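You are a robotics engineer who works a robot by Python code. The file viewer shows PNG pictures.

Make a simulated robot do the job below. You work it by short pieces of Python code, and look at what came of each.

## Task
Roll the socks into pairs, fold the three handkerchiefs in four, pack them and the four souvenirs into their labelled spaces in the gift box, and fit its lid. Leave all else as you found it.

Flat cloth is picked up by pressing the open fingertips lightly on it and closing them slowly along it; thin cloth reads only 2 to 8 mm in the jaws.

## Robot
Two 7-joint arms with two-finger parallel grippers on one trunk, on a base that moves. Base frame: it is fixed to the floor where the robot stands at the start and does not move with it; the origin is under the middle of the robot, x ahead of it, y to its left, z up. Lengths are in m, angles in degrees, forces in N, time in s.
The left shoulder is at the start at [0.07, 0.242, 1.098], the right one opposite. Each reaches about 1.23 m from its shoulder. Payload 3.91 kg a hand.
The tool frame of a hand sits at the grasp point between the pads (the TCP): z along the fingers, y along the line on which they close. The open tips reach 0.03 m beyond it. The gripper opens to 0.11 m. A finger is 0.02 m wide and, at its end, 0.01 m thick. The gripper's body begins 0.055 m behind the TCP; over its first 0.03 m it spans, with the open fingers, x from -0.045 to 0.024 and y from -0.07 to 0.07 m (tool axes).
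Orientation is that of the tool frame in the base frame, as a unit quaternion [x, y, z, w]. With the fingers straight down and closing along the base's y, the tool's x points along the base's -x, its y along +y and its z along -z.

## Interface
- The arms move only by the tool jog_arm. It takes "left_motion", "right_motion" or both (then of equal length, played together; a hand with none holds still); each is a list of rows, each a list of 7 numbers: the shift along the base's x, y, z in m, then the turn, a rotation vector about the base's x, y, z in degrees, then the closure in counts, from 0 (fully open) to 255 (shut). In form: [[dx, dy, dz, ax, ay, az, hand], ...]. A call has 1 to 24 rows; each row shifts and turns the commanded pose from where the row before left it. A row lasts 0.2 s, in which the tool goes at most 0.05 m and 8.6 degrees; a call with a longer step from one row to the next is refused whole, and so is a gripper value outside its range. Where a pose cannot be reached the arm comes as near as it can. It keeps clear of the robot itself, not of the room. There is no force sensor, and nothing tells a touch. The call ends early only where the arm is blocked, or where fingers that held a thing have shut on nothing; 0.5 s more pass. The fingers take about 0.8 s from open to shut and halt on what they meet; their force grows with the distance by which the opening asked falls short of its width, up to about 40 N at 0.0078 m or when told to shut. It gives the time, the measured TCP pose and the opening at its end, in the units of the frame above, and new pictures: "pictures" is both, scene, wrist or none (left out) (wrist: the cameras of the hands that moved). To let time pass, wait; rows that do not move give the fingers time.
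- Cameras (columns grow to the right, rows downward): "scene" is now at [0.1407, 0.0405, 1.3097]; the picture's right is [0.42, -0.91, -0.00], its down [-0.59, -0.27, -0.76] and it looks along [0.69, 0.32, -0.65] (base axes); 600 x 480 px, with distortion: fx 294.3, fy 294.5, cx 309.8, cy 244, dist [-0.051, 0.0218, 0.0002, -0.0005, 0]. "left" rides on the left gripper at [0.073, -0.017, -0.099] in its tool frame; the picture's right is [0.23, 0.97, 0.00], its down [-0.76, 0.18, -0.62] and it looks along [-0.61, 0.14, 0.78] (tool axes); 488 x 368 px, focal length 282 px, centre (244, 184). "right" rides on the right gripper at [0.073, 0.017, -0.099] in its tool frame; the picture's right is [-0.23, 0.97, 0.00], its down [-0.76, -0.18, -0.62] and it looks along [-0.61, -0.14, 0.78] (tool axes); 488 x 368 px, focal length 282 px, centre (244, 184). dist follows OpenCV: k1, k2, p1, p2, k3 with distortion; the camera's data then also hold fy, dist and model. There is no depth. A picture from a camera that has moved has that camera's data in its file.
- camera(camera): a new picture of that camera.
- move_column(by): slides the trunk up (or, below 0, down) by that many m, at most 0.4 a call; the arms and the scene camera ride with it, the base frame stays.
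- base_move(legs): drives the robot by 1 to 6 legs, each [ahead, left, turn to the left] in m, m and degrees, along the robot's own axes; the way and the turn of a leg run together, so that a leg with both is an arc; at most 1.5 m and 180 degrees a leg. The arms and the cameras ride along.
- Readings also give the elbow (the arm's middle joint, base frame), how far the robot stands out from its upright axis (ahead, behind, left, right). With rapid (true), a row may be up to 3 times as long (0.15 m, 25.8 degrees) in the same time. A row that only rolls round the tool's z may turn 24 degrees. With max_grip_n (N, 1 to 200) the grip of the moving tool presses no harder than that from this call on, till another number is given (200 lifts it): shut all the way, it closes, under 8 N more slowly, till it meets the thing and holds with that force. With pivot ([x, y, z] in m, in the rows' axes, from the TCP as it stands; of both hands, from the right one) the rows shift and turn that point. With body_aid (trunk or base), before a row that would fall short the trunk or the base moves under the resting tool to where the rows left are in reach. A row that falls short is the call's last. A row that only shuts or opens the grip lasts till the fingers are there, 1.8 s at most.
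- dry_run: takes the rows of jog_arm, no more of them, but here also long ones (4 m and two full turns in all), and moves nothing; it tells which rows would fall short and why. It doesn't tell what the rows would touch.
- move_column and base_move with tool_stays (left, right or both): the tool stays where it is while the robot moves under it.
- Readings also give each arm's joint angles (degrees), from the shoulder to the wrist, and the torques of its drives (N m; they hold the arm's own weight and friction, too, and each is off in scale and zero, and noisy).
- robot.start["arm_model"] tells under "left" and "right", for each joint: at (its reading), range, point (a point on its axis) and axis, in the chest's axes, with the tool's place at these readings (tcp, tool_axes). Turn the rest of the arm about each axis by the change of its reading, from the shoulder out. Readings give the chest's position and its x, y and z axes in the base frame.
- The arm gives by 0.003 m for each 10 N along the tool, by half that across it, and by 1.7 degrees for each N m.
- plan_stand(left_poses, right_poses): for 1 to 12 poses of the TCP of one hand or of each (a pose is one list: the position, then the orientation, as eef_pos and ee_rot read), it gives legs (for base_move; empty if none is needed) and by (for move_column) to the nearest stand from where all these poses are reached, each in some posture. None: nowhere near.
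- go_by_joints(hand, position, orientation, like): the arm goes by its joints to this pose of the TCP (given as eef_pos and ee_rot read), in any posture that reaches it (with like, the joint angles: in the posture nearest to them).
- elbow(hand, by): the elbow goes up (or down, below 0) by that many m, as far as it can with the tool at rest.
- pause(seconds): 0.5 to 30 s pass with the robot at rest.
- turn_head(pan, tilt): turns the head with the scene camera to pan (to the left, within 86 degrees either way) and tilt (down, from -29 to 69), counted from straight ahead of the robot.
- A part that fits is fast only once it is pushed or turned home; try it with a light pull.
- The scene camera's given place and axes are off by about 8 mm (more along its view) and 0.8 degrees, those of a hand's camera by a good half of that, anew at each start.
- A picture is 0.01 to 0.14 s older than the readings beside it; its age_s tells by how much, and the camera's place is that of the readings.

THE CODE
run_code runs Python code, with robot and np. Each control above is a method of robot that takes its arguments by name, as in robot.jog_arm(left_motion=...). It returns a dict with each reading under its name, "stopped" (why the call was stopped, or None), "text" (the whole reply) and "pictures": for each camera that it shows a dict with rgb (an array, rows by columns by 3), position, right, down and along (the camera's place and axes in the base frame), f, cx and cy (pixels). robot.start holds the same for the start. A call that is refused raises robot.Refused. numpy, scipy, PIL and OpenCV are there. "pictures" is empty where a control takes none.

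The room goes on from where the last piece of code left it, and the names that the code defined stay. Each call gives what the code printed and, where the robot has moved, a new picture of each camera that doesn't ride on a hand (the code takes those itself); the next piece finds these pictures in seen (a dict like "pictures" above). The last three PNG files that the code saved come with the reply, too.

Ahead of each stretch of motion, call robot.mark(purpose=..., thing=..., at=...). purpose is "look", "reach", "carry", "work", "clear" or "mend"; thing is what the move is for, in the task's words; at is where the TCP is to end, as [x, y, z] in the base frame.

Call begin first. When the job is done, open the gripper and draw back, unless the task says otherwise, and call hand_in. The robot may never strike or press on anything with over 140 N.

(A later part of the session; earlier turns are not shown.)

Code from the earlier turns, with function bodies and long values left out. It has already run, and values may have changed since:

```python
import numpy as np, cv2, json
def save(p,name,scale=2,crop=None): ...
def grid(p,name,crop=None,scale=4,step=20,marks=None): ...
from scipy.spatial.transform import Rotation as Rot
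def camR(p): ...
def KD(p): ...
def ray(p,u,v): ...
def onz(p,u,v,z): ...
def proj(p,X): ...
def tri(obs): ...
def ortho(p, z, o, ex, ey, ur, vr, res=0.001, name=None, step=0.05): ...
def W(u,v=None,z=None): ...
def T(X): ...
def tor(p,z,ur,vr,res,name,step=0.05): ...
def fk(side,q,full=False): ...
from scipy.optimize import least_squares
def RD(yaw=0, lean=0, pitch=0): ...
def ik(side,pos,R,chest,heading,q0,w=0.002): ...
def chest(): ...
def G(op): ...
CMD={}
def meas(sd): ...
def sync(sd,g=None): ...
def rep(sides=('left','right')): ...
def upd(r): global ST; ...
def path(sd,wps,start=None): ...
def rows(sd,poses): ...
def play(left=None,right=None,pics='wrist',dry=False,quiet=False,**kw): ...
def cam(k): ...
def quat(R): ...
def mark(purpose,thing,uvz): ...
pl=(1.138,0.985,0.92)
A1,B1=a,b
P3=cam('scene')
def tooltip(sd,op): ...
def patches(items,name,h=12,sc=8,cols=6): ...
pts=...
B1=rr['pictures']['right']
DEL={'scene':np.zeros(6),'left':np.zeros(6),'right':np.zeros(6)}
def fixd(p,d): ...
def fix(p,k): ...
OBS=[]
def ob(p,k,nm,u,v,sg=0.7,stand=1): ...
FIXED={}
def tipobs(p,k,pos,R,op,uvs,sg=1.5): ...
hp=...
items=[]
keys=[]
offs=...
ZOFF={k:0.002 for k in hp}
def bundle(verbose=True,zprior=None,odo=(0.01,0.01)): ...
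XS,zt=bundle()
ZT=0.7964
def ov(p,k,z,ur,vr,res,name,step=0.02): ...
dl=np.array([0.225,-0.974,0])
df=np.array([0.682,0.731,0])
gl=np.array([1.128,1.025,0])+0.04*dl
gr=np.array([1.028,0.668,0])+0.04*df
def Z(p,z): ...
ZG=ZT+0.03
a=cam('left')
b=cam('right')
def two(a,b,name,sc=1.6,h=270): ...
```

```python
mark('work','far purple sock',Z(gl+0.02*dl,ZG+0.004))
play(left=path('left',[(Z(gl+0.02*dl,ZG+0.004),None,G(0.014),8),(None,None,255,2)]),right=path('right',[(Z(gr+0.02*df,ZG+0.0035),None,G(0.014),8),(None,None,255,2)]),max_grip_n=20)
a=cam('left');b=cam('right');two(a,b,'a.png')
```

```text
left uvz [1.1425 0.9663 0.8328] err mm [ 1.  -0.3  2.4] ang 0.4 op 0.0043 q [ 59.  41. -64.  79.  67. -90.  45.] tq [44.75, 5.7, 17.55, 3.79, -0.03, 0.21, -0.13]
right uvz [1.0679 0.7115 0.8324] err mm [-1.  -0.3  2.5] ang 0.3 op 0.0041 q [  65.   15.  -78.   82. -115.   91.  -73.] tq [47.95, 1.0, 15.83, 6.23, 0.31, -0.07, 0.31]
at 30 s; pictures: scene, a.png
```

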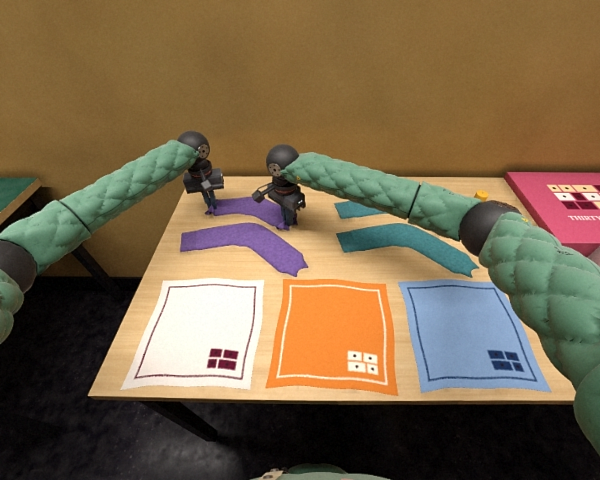

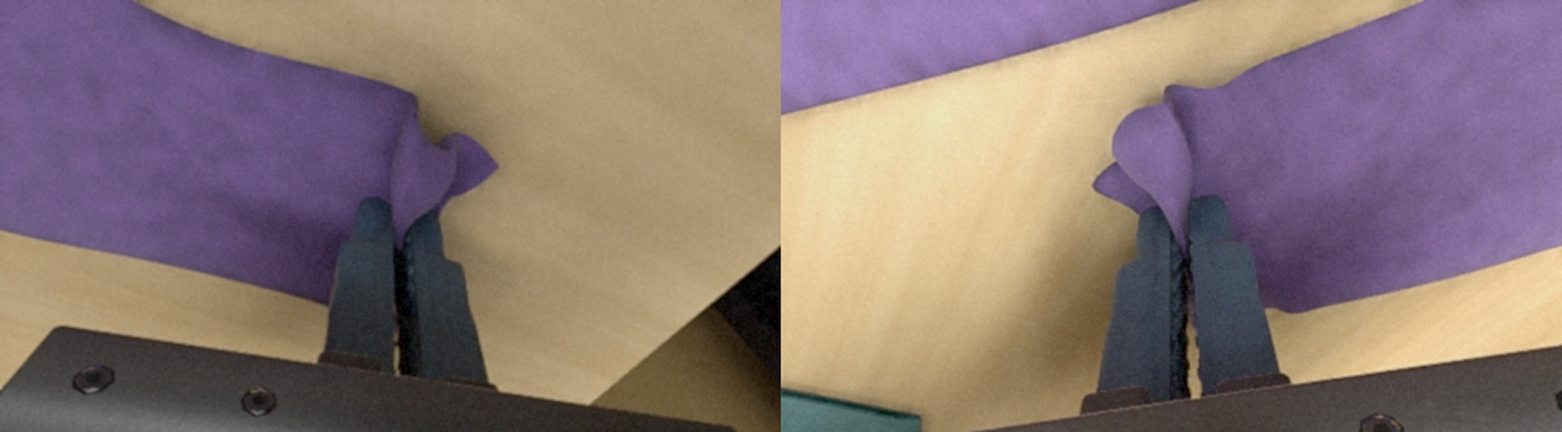

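```python
gl2=gl+0.02*dl; gr2=gr+0.02*df; du=np.array([-1.,0,0])
mark('carry','far purple sock',Z(gl2+0.141*du,ZG+0.014))
def carry(g): return [(Z(g+0.005*du,ZG+0.035),None,None,2,'i'),(Z(g+0.03*du,ZG+0.075),None,None,2),(Z(g+0.085*du,ZG+0.085),None,None,3,'o')]
play(left=path('left',carry(gl2)),right=path('right',carry(gr2)))
a=cam('left');b=cam('right');two(a,b,'a.png'); c=cam('scene'); grid(c,'b.png',(150,130,350,290),6,20)
```

```text
left uvz [1.0567 0.9657 0.9119] err mm [ 0.2 -0.9  0.5] ang 0.3 op 0.0043 q [ 59.  50. -61.  97.  71. -96.  53.] tq [44.74, 7.48, 22.53, 3.77, 0.0, -0.01, -0.09]
right uvz [0.9829 0.7109 0.9125] err mm [-1.  -0.9  1.1] ang 0.3 op 0.0041 q [  67.   19.  -76.   98. -112.   98.  -63.] tq [47.42, 1.28, 18.94, 5.98, 0.43, -0.04, 0.19]
at 32 s; pictures: scene, a.png, b.png
```

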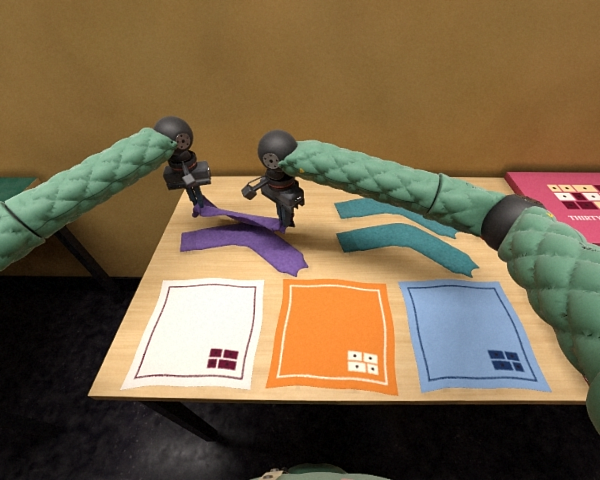

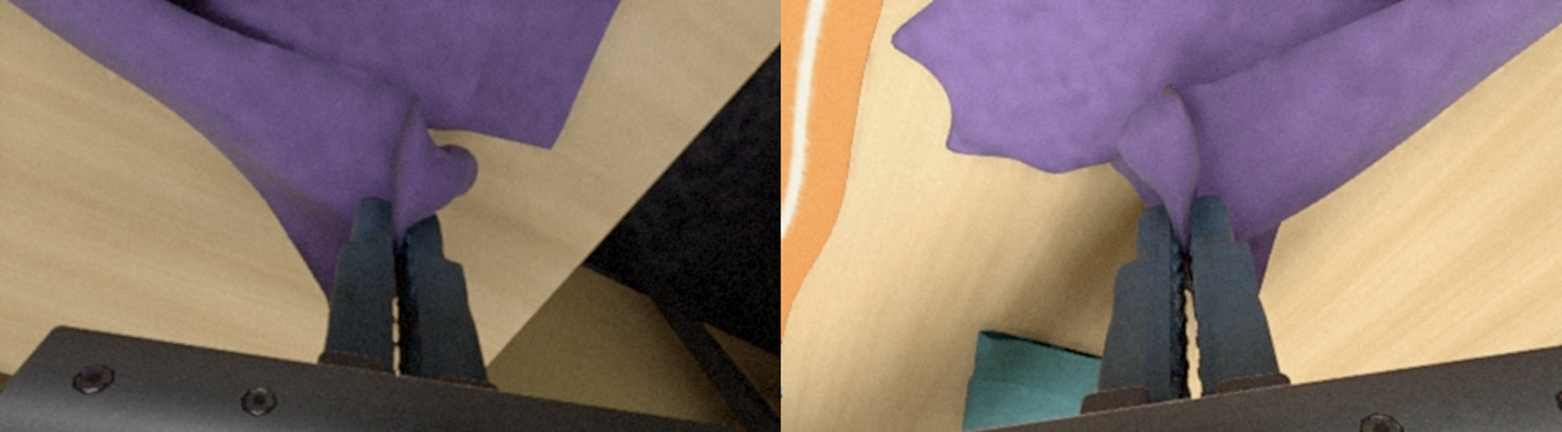

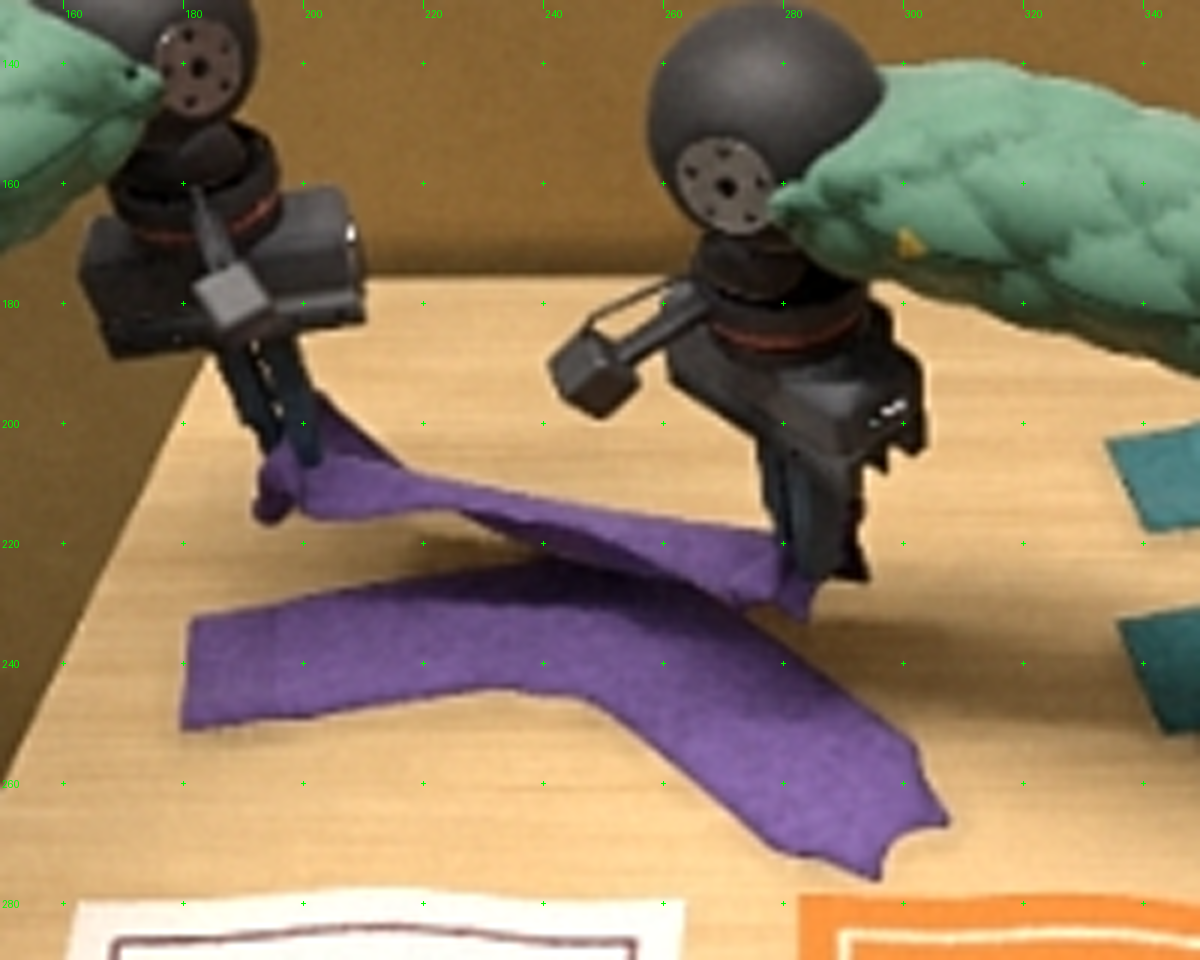

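```python
def carry2(g): return [(Z(g+0.10*du,ZG+0.05),None,None,2,'i'),(Z(g+0.125*du,ZG+0.025),None,None,2),(Z(g+0.141*du,ZG+0.015),None,None,2,'o')]
play(left=path('left',carry2(gl2)),right=path('right',carry2(gr2)))
a=cam('left');b=cam('right');two(a,b,'a.png'); c=cam('scene'); grid(c,'b.png',(150,150,350,290),6,20)
```

```text
left uvz [1.0012 0.9656 0.8419] err mm [ 0.7 -1.   0.5] ang 0.3 op 0.0043 q [ 53.  53. -63. 102.  68. -90.  56.] tq [40.0, 9.22, 21.87, 4.3, 0.09, -0.02, -0.13]
right uvz [0.9268 0.7111 0.8429] err mm [-1.1 -0.7  1.5] ang 0.3 op 0.0041 q [  62.   20.  -79.  102. -117.   96.  -59.] tq [43.75, 1.29, 18.6, 8.28, 0.41, -0.17, 0.15]
at 34 s; pictures: scene, a.png, b.png
```

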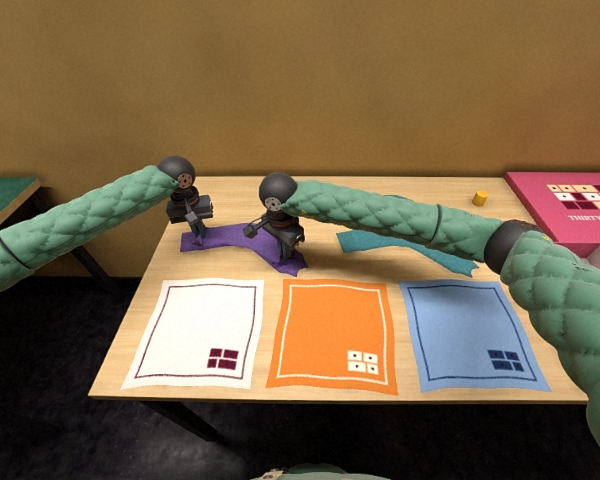

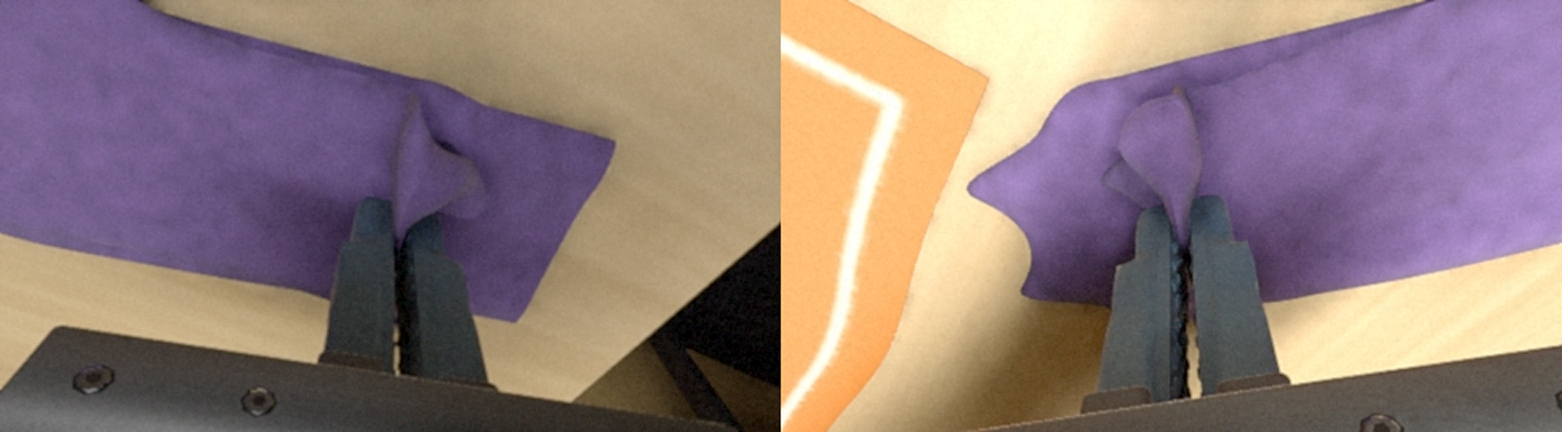

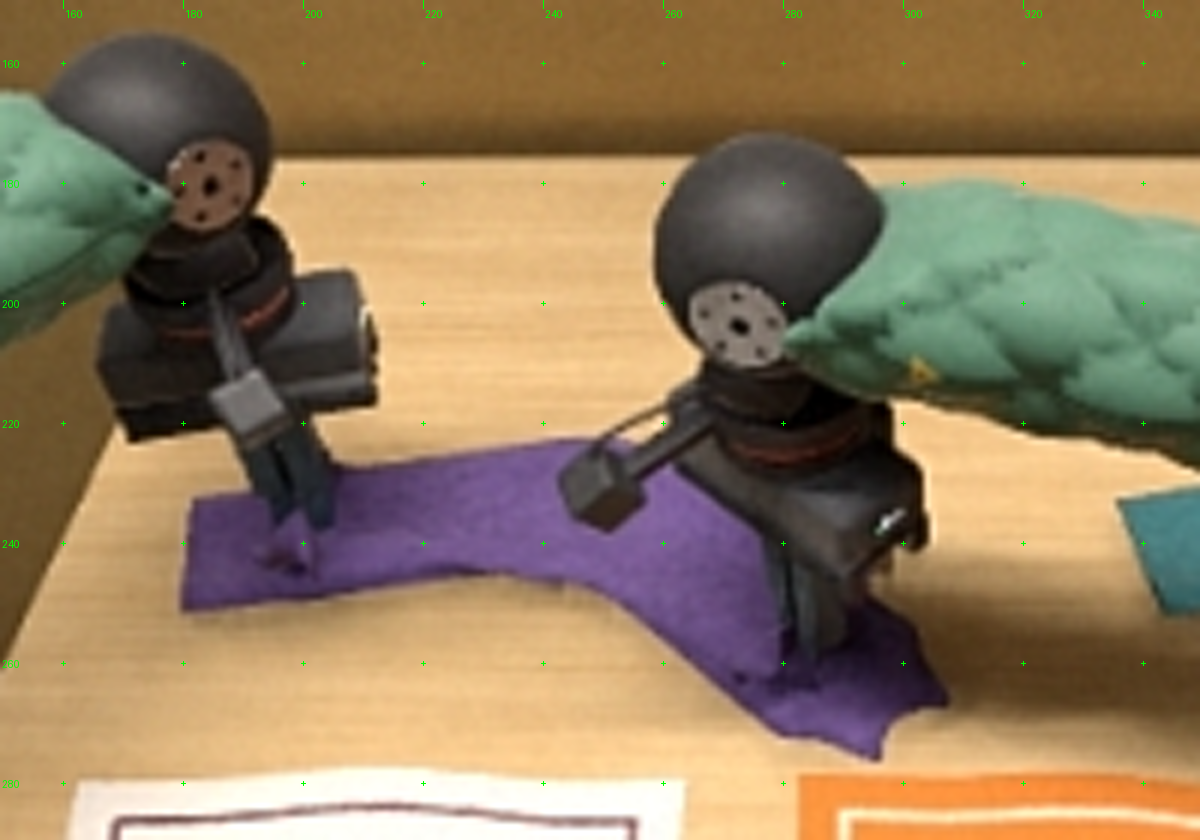

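```python
mark('clear','far purple sock',Z(gl+0.141*du,ZG+0.05))
def rel(g2,g): return [(Z(g2+0.141*du,ZG+0.012),None,None,1),(Z(g+0.141*du,ZG+0.012),None,G(0.055),5),(None,None,None,1),(Z(g+0.141*du,ZG+0.05),None,None,2)]
play(left=path('left',rel(gl2,gl)),right=path('right',rel(gr2,gr)))
a=cam('left');b=cam('right');two(a,b,'a.png'); c=cam('scene'); grid(c,'b.png',(150,150,350,290),6,20)
```

```text
left uvz [0.9964 0.9855 0.877 ] err mm [ 0.4 -0.6  0.6] ang 0.3 op 0.0547 q [ 54.  56. -61. 104.  70. -92.  55.] tq [39.76, 9.78, 22.16, 3.88, 0.12, -0.01, -0.08]
right uvz [0.9132 0.6962 0.878 ] err mm [-1.1 -1.1  1.6] ang 0.3 op 0.0552 q [  63.   22.  -78.  106. -114.   98.  -57.] tq [44.38, 3.32, 18.86, 7.64, 0.39, -0.23, 0.24]
at 36 s; pictures: scene, a.png, b.png
```

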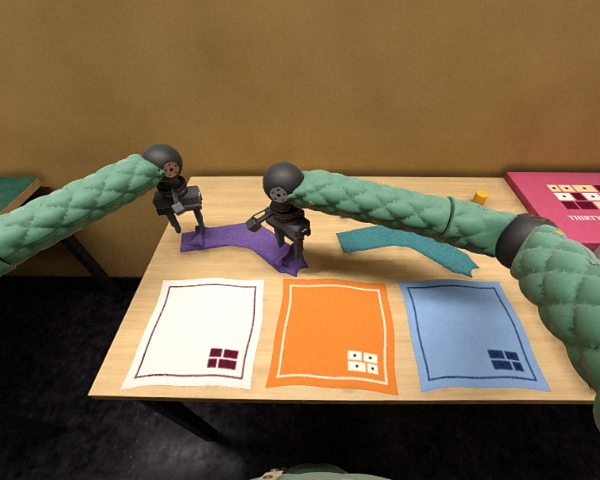

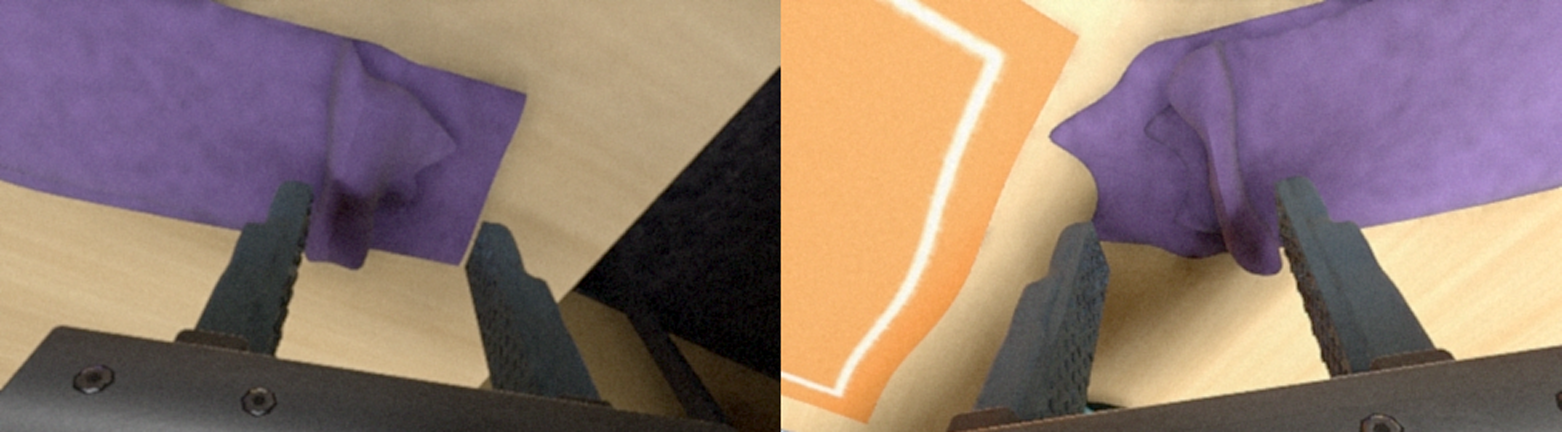

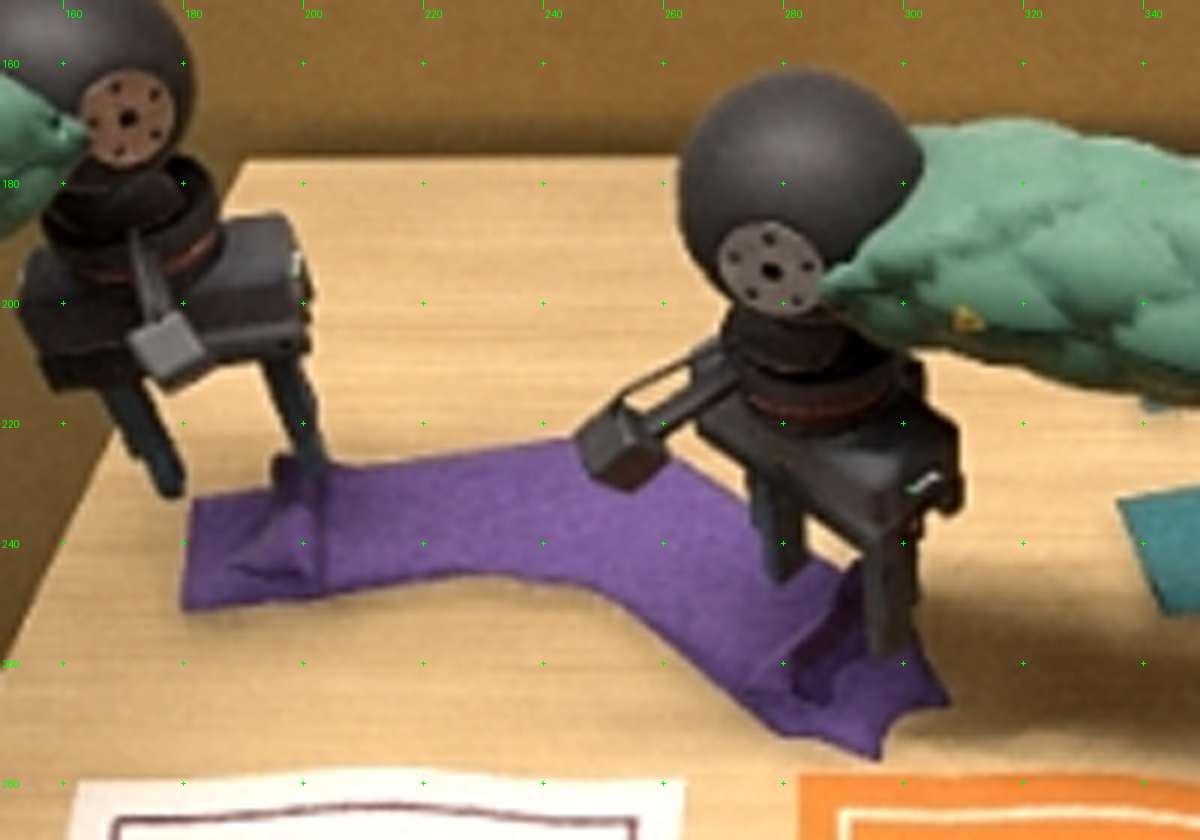

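```python
def Fpose(o,yaw,s,h,lean,op,g=None):
    """pose whose front finger's inner tip edge is at distance s from o along the rolling direction, h over the table"""
    d=np.array([-np.sin(np.radians(yaw)),np.cos(np.radians(yaw)),0]); R=RD(yaw,lean)
    F=W(np.array([o[0],o[1],ZT+h])+s*d)
    return (F-R[:,1]*op/2-R[:,2]*0.03,R,G(op) if g is None else g)
def to(sd,pose,n,ease='s',start=None): return path(sd,[(T(pose[0]),pose[1],pose[2],n,ease)],start)
o1=(0.887,0.668)
mark('reach','purple socks',T(Fpose(o1,-43,0.072,0.0115,8,0.075)[0]))
pa=to('right',Fpose(o1,-43,0.072,0.045,8,0.075),2); pa+=to('right',Fpose(o1,-43,0.072,0.0115,8,0.075),3,'o',pa[-1])
play(right=pa,left=path('left',[((1.0,1.10,0.97),None,None,5,'s')]))
b=cam('right');grid(b,'a.png',(0,0,488,270),2.5,0)
```

```text
left uvz [1.0004 1.1002 0.9698] err mm [ 0.4  0.2 -0.2] ang 0.3 op 0.0547 q [ 58.  64. -57. 102.  77. -96.  46.] tq [36.88, 10.91, 22.84, 2.9, -0.09, 0.01, -0.05]
right uvz [0.9072 0.6895 0.836 ] err mm [-0.8 -0.9  3.6] ang 0.3 op 0.0748 q [  59.   25.  -78.  109. -122.   89.  -58.] tq [37.11, 4.35, 13.62, 6.69, 0.33, -0.17, 0.17]
at 38 s; pictures: scene, a.png
```

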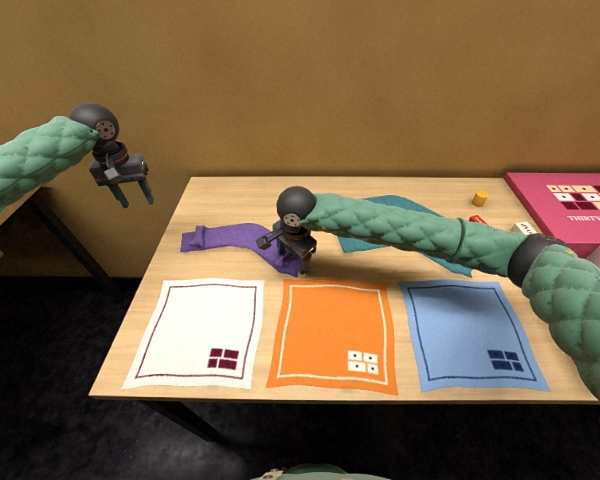

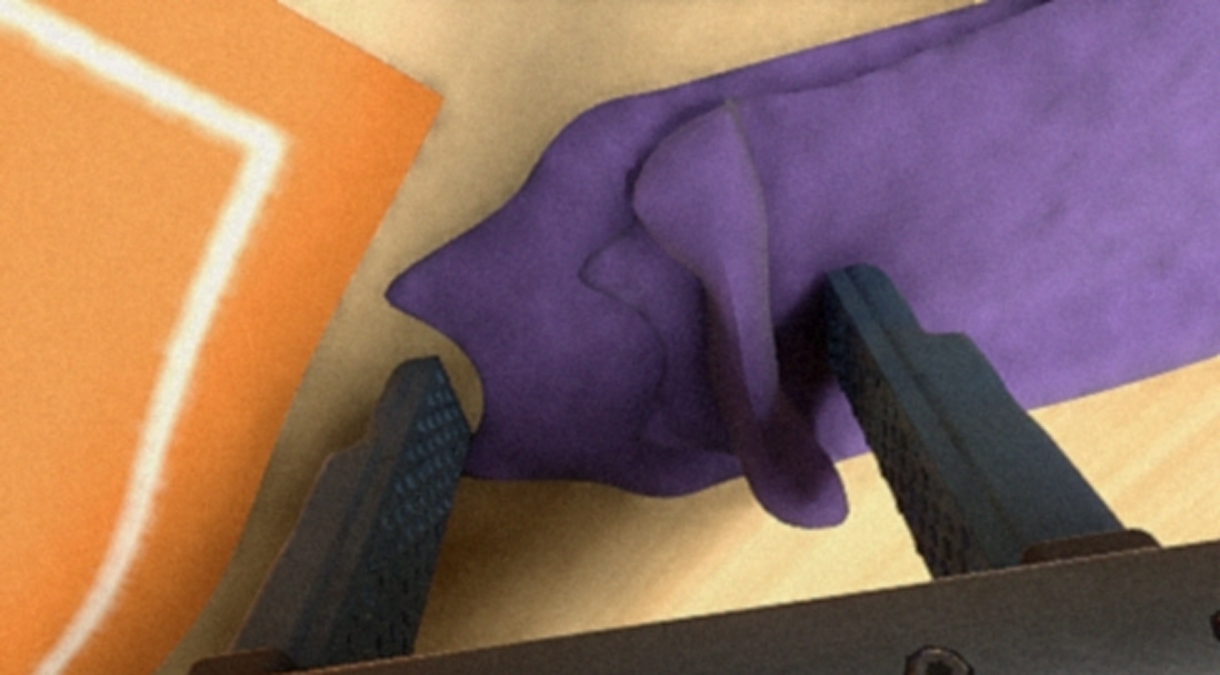

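```python
ZOFF.update({k:0.001 for k in hp}); ZOFF.update({k:0.0031 for k in pts})
XS,zt=bundle(zprior=(0.7997,0.0007))
ZT=0.7997; ZG=ZT+0.03
def gather(o,yaw,s,op0,op1,l0,l1,n,dz=-0.0015,s1=None,hmin=0):
    out=[]
    for i in range(1,n+1):
        t=i/n; op=op0+(op1-op0)*t; l=l0+(l1-l0)*t
        out.append(Fpose(o,yaw,s if s1 is None else s+(s1-s)*t,max(hmin,(op+0.01)*np.sin(np.radians(l)))+dz,l,op))
    return out
mark('work','purple socks',T(Fpose(o1,-43,0.072,0.005,16,0.01)[0]))
pa=gather(o1,-43,0.072,0.075,0.016,8,15,9)
pe=Fpose(o1,-43,0.072,0.004,16,0.008,255); pa+=[pe,pe]
play(right=pa)
b=cam('right');grid(b,'a.png',(0,0,488,270),2.5,0)
```

```text
scene [-5.9 -1.6  9.8] [ 0.45 -0.39  0.33] +- [1.8 2.  0.9]
left [-1.1  0.8 -2.6] [-0.17  0.22  0.26] +- [0.7 0.7 0.8]
right [-3.8 -1.2  8.8] [-0.05 -0.15 -0.18] +- [0.9 0.8 0.8]
z 0.7991502001522858 +- 0.000611860133055463 odo [0.0003 0.0004 0.    ] rms 0.404213466083741
right uvz [0.927  0.7106 0.8336] err mm [-0.8 -1.2  2.2] ang 0.4 op 0.0157 q [  58.   25.  -78.  108. -127.   82.  -59.] tq [39.05, 4.15, 16.62, 7.92, -0.06, -0.4, 0.31]
at 41 s; pictures: scene, a.png
```

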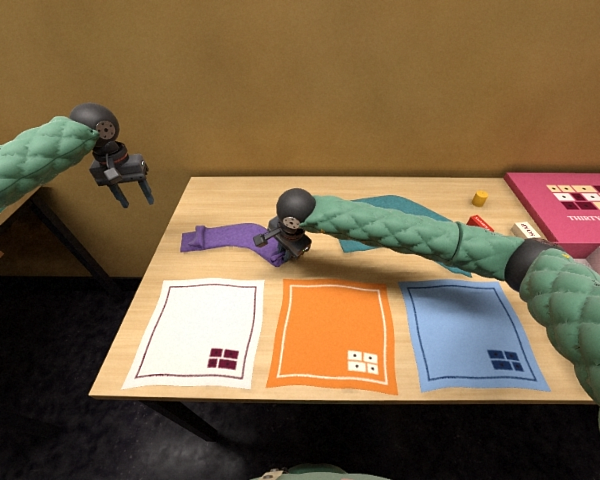

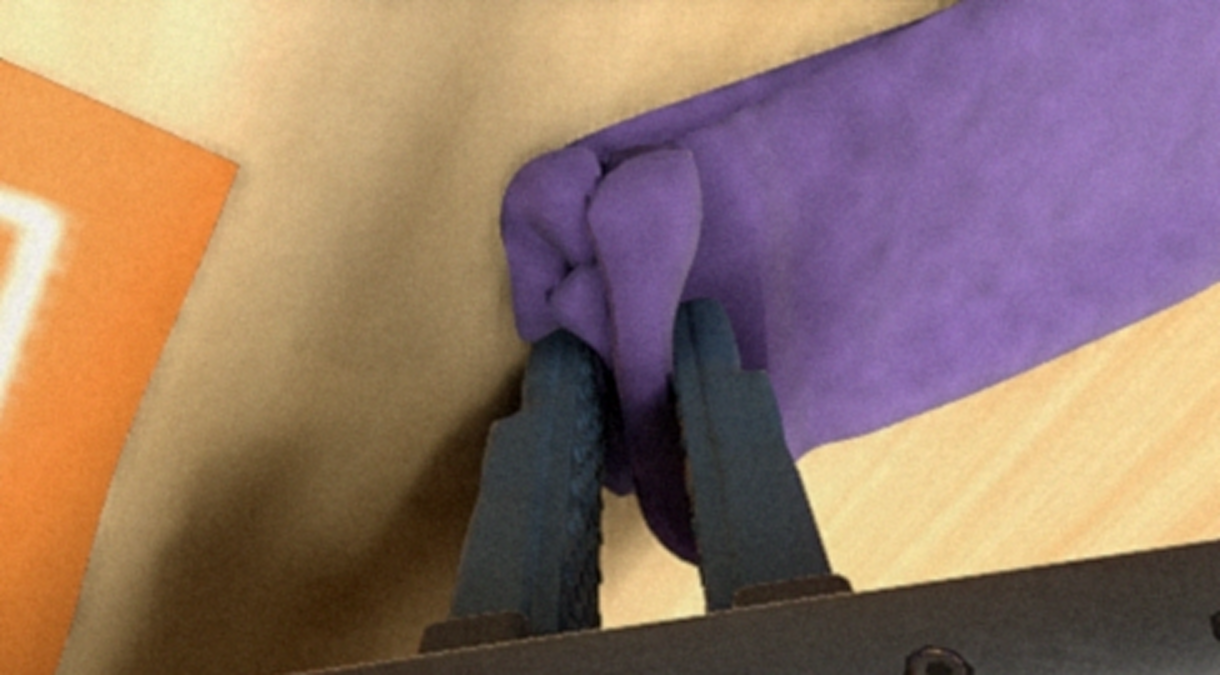

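```python
def flip(o,yaw,s0,h0,s1,h1,H,l0,l1,op,n,g=255,yaw1=None,side=0):
    out=[]
    for i in range(1,n+1):
        t=i/n; a=np.pi*t
        s=s0+(s1-s0)*(1-np.cos(a))/2; h=h0+(h1-h0)*t+H*np.sin(a)
        p,R,_=Fpose(o,yaw,s,h,l0+(l1-l0)*t,op,g)
        if yaw1 is not None or side:
            y=yaw+((yaw if yaw1 is None else yaw1)-yaw)*t
            F=p+R[:,1]*op/2+R[:,2]*0.03+W(np.cos(np.radians(yaw)),np.sin(np.radians(yaw)),0)*side*(1-np.cos(a))/2
            R=RD(y,l0+(l1-l0)*t); p=F-R[:,1]*op/2-R[:,2]*0.03
        out.append((p,R,g))
    return out
pa=flip(o1,-43,0.076,0.006,0.135,0.022,0.028,16,-48,0.016,9)
mark('work','purple socks',T(pa[-1][0]))
play(right=pa,dry=True)
```

```text
every row is in reach
at 41 s; pictures: scene
```

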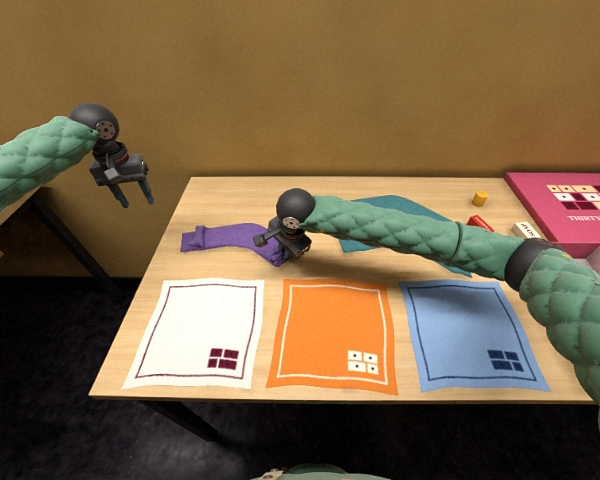

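```python
play(right=pa)
def look(k,crop=(170,170,350,290),sc=6):
    b=cam(k); im=np.clip((b['rgb']/255.)**0.75*255,0,255).astype(np.uint8); grid({'rgb':im},'a.png',(0,0,488,270),2.2,0)
    c=cam('scene'); im=np.clip((c['rgb']/255.)**0.75*255,0,255).astype(np.uint8); grid({'rgb':im},'b.png',crop,sc,0); return b,c
b,c=look('right')
```

```text
right uvz [0.9906 0.7789 0.849 ] err mm [ 0.  -0.2  1.3] ang 0.2 op 0.0073 q [  82.   -5. -110.   59.  -72.  115.  -71.] tq [53.36, 0.61, 14.82, 0.38, 0.47, 0.64, 0.14]
at 44 s; pictures: scene, a.png, b.png
```

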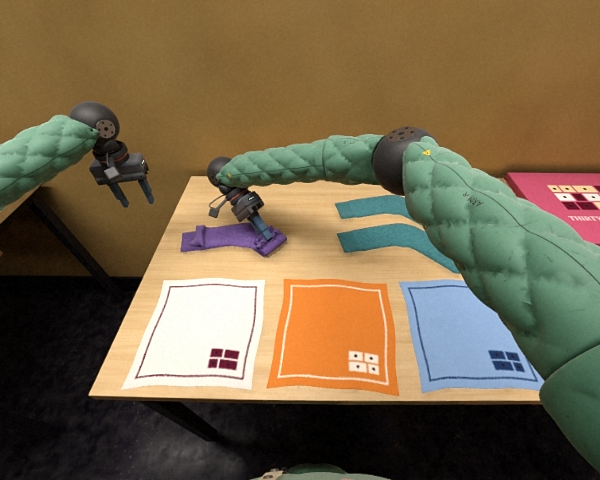

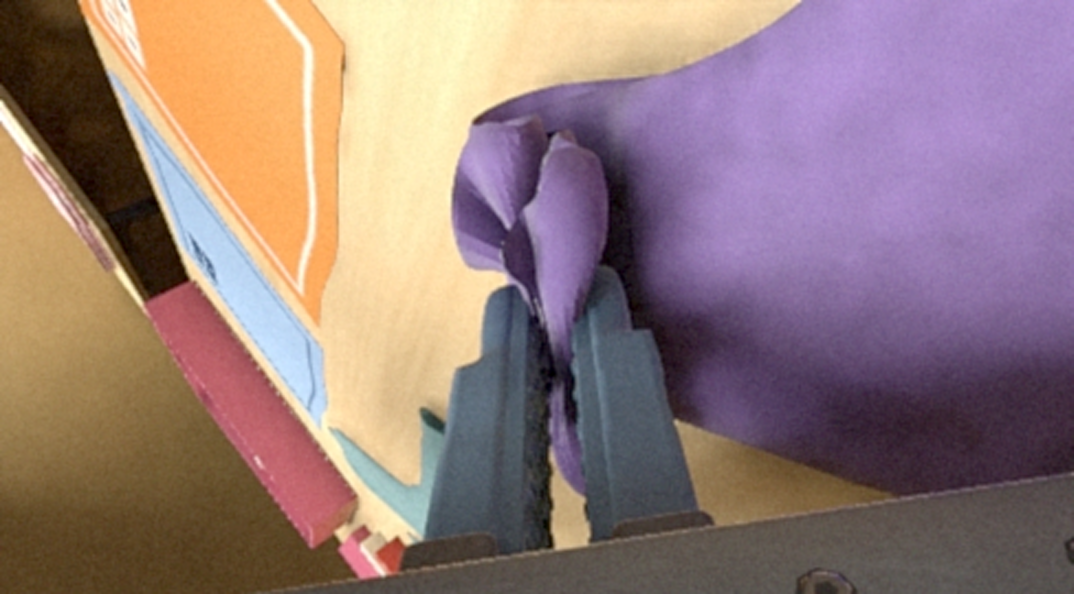

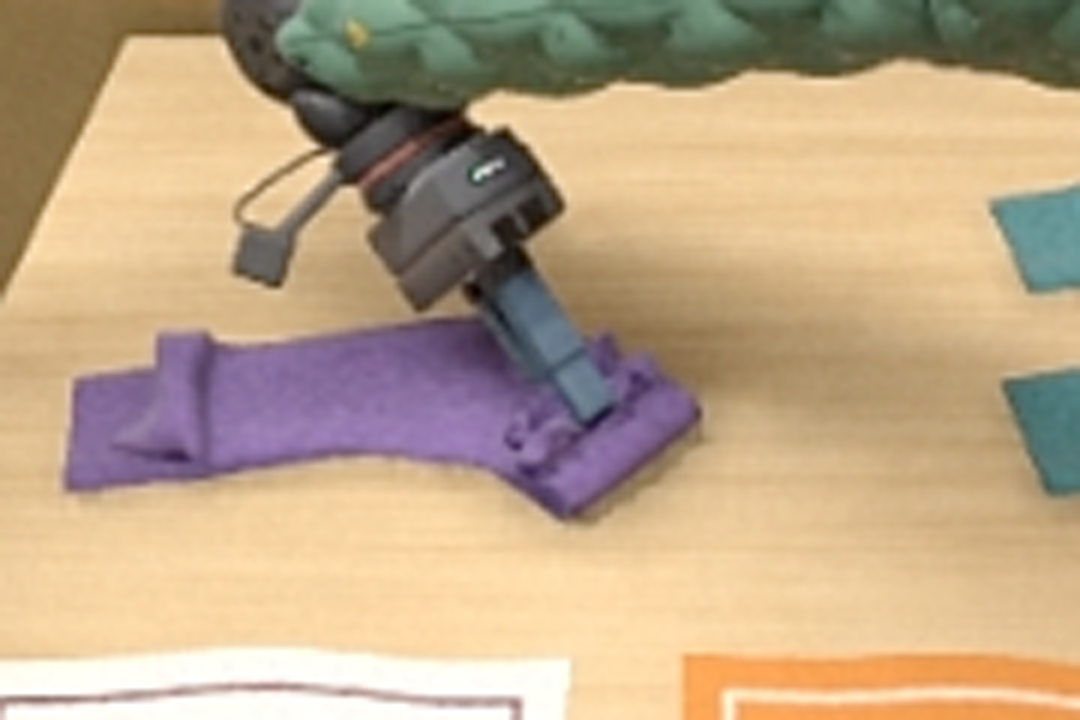

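```python
def release(sd,op0,op1,back=0.04,n=3):
    p,R,g=CMD[sd]; p1=p-R[:,1]*(op1-op0)/2
    return [(p1,R,G(op1))]+[(p1-R[:,2]*back*i/n,R,G(op1)) for i in range(1,n+1)]
pa=release('right',0.010,0.024,0.045)
pa+=path('right',[((1.0,0.76,0.95),RD(-43,-25),None,3),((1.02,0.45,0.98),RD(-43,0),G(0.055),9,'o')],pa[-1])
mark('clear','purple socks',T(pa[-1][0]))
play(right=pa)
pl=Fpose(o1,-43,0.16,0.075,10,0.06)
mark('reach','purple socks',T(pl[0]))
play(left=to('left',pl,10))
b,c=look('left')
ov(b,'left',ZT+0.012,(0.88,1.12),(0.68,0.92),0.0003,'l.png')
```

```text
Traceback (most recent call last):
  File "code25", line 8, in <module>
    play(right=pa)
    ~~~~^^^^^^^^^^
  File "code10", line 47, in play
    r=robot.jog_arm(**args,**kw); upd(r)
Refused: row 8 steps farther than a row can; nothing moved
at 44 s; pictures: scene
```

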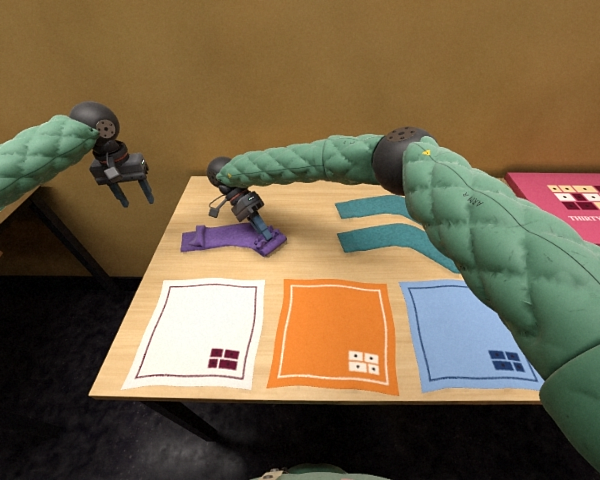

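```python
_path=path
def path(sd,wps,start=None):
    st=start or CMD[sd]; out=[]
    for w in wps:
        p1=st[0] if w[0] is None else W(w[0]); R1=st[1] if w[1] is None else w[1]
        k={'l':1,'s':1.25,'o':1.6,'i':1.6}[w[4] if len(w)>4 else 'l']
        n=max(w[3],int(np.ceil(k*np.linalg.norm(p1-st[0])/0.049)),int(np.ceil(k*np.degrees(Rot.from_matrix(R1@st[1].T).magnitude())/8.4)))
        out+=_path(sd,[(w[0],w[1],w[2],n,*w[4:])],st); st=out[-1]
    return out
def hold(sd,n): return [tuple(CMD[sd])]*n
pa=release('right',0.010,0.024,0.045)
pa+=path('right',[((1.0,0.76,0.95),RD(-43,-25),None,3),((1.02,0.45,0.98),RD(-43,0),G(0.055),8)],pa[-1])
mark('clear','purple socks',T(pa[-1][0]))
pl=Fpose(o1,-43,0.16,0.075,10,0.06)
play(right=pa,left=hold('left',9)+to('left',pl,10))
b,c=look('left')
ov(b,'left',ZT+0.012,(0.88,1.12),(0.68,0.92),0.0003,'l.png')
```

```text
left uvz [0.9731 0.7597 0.8992] err mm [0.7 0.1 0.2] ang 0.1 op 0.0608 q [  62.   39.  -73.  110.   60. -100.   23.] tq [44.16, 3.2, 21.62, 4.29, -0.25, 0.04, -0.11]
right uvz [1.0201 0.4488 0.9813] err mm [ 0.1 -1.2  1.3] ang 0.2 op 0.0543 q [ 100.   42. -111.  104.  -86.   74.  -76.] tq [44.88, -1.1, 19.92, -0.47, 0.43, -0.2, 0.3]
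at 49 s; pictures: scene, a.png, b.png, l.png
```

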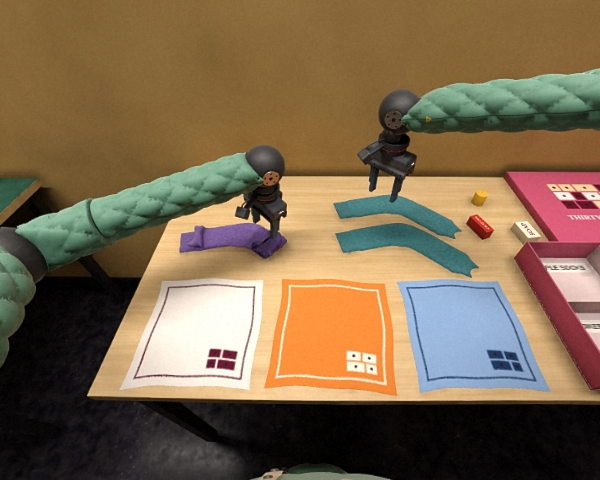

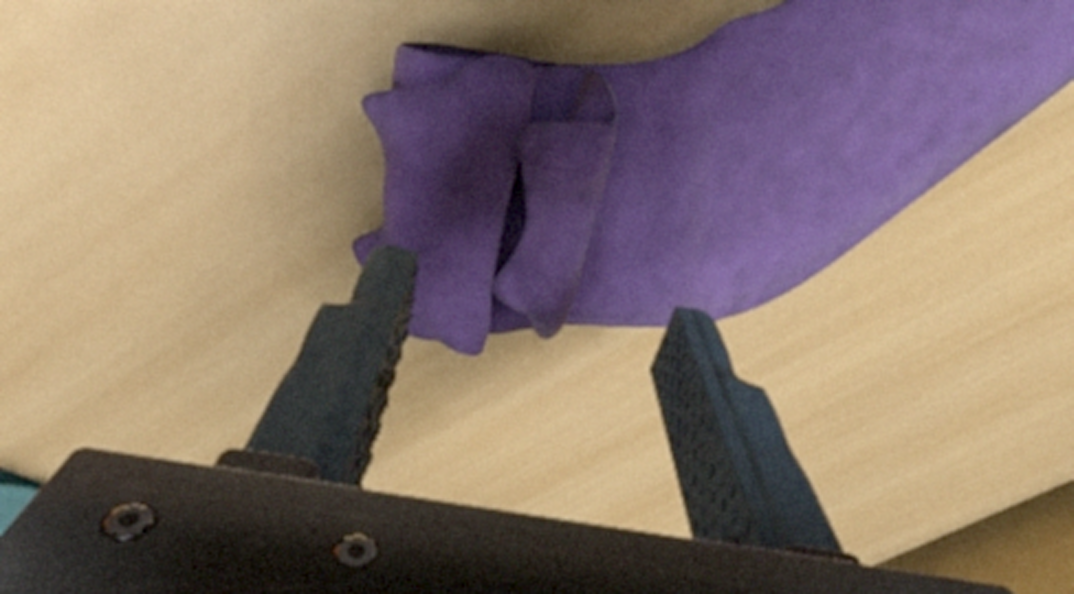

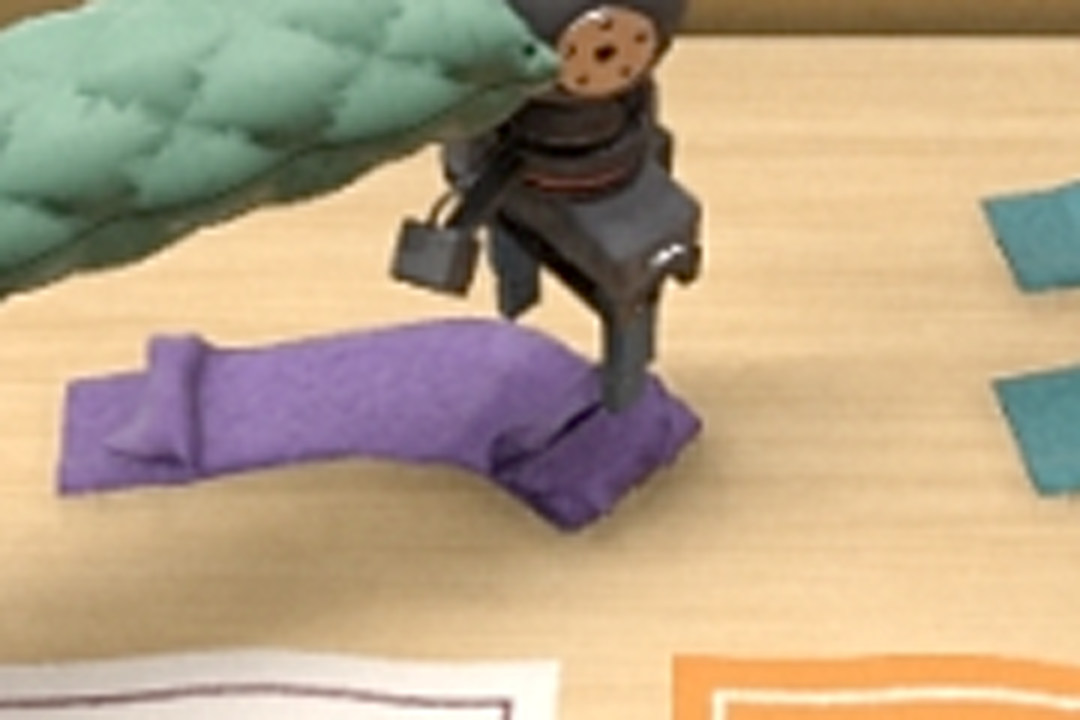

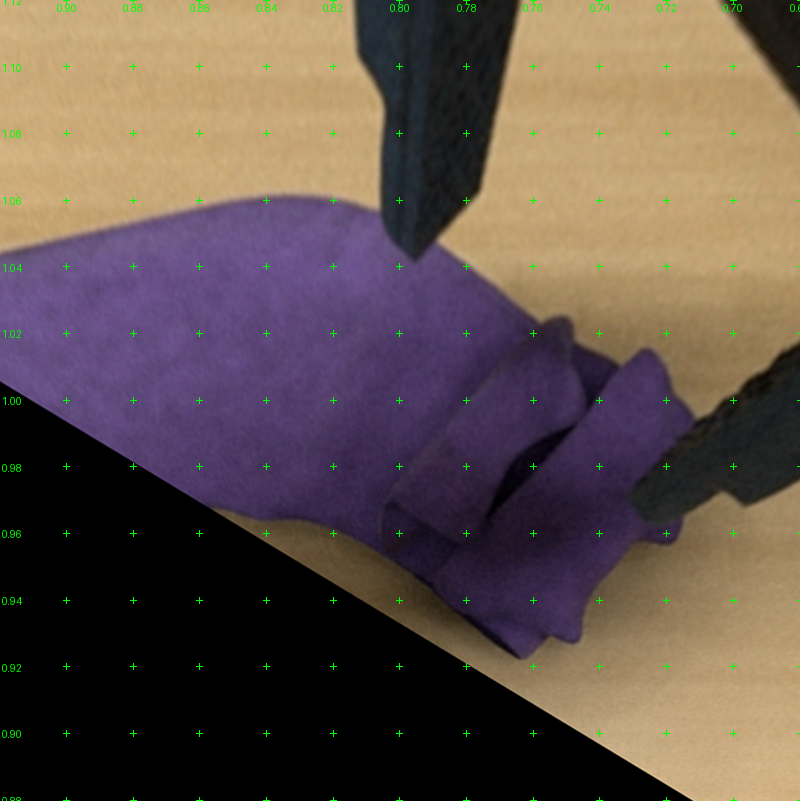

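```python
def dirv(yaw): return np.array([-np.sin(np.radians(yaw)),np.cos(np.radians(yaw))])
def flip2(F0,y0,h0,F1,y1,h1,H,l0,l1,op,n=None):
    n=n or int(np.ceil(np.hypot(l1-l0,y1-y0)/8.0)); out=[]
    F0=np.array(F0);F1=np.array(F1)
    for i in range(1,n+1):
        t=i/n;a=np.pi*t
        out.append(Fpose(F0+(F1-F0)*(1-np.cos(a))/2,y0+(y1-y0)*t,0,h0+(h1-h0)*t+H*np.sin(a),l0+(l1-l0)*t,op,255))
    return out
def scoop(sd,F0,yaw,lean=35,op0=0.04,dz=-0.0003,app=4,lean0=None):
    l0=lean if lean0 is None else lean0
    h=(op0+0.01)*np.sin(np.radians(l0))+dz
    pa=to(sd,Fpose(F0,yaw,-0.006,h+0.025,l0,op0),app,'l'); pa+=to(sd,Fpose(F0,yaw,0,h,l0,op0),2,'o',pa[-1])
    pb=gather(F0,yaw,0,op0,0.016,l0,lean,5,dz)
    pe=Fpose(F0,yaw,0,0.024*np.sin(np.radians(lean))+dz,lean,0.014,255); pb+=[pe,pe]
    return pa,pb
F0=(0.971,0.756)
pa,pb=scoop('left',F0,-43)
pc=flip2(F0,-43,0.014,(1.011,0.817),-25,0.019,0.036,35,-50,0.012)
play(left=pa+pb,dry=True)
mark('reach','purple socks',T(pa[-1][0]))
play(left=pa)
b,c=look('left')
```

```text
every row is in reach
left uvz [0.9484 0.7318 0.8424] err mm [0.3 0.3 1.2] ang 0.3 op 0.0406 q [  63.   33.  -87.  113.   36. -108.   32.] tq [43.12, 1.31, 20.58, 4.71, -0.44, -0.11, -0.1]
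at 51 s; pictures: scene, a.png, b.png
```

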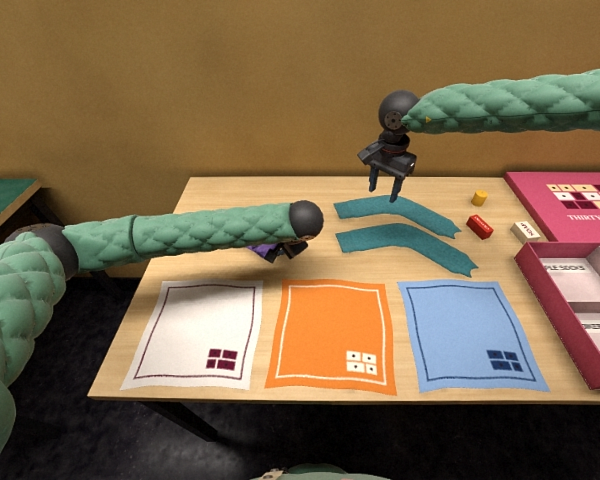

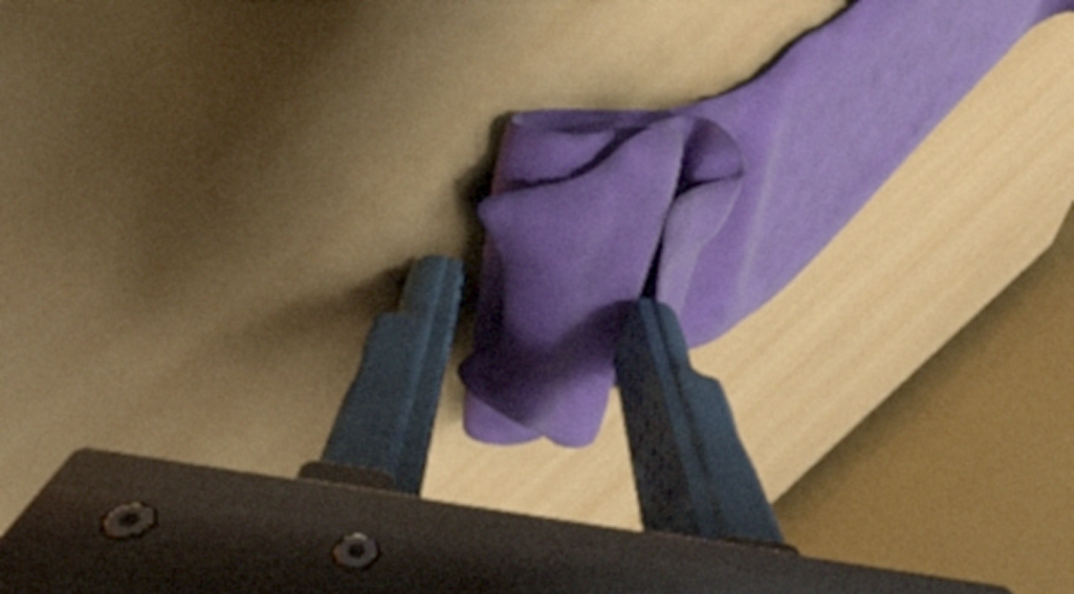

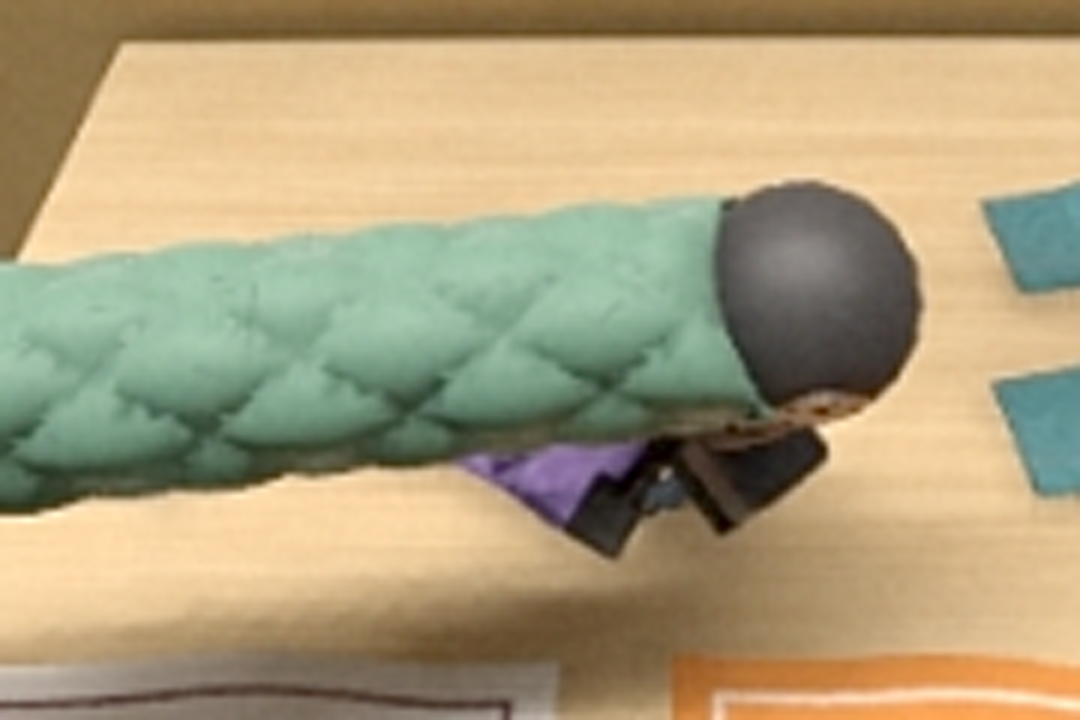

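```python
mark('work','purple socks',T(pb[-1][0]))
play(left=pb)
b=cam('left'); grid({'rgb':np.clip((b['rgb']/255.)**0.75*255,0,255).astype(np.uint8)},'a.png',(0,0,488,270),2.2,0)
play(left=pc,dry=True)
```

```text
left uvz [0.9566 0.7396 0.8346] err mm [1.2 0.4 0.9] ang 0.1 op 0.0076 q [  63.   34.  -87.  112.   35. -107.   31.] tq [42.91, 1.36, 19.5, 4.61, -0.41, -0.12, -0.06]
every row is in reach
at 52 s; pictures: scene, a.png
```

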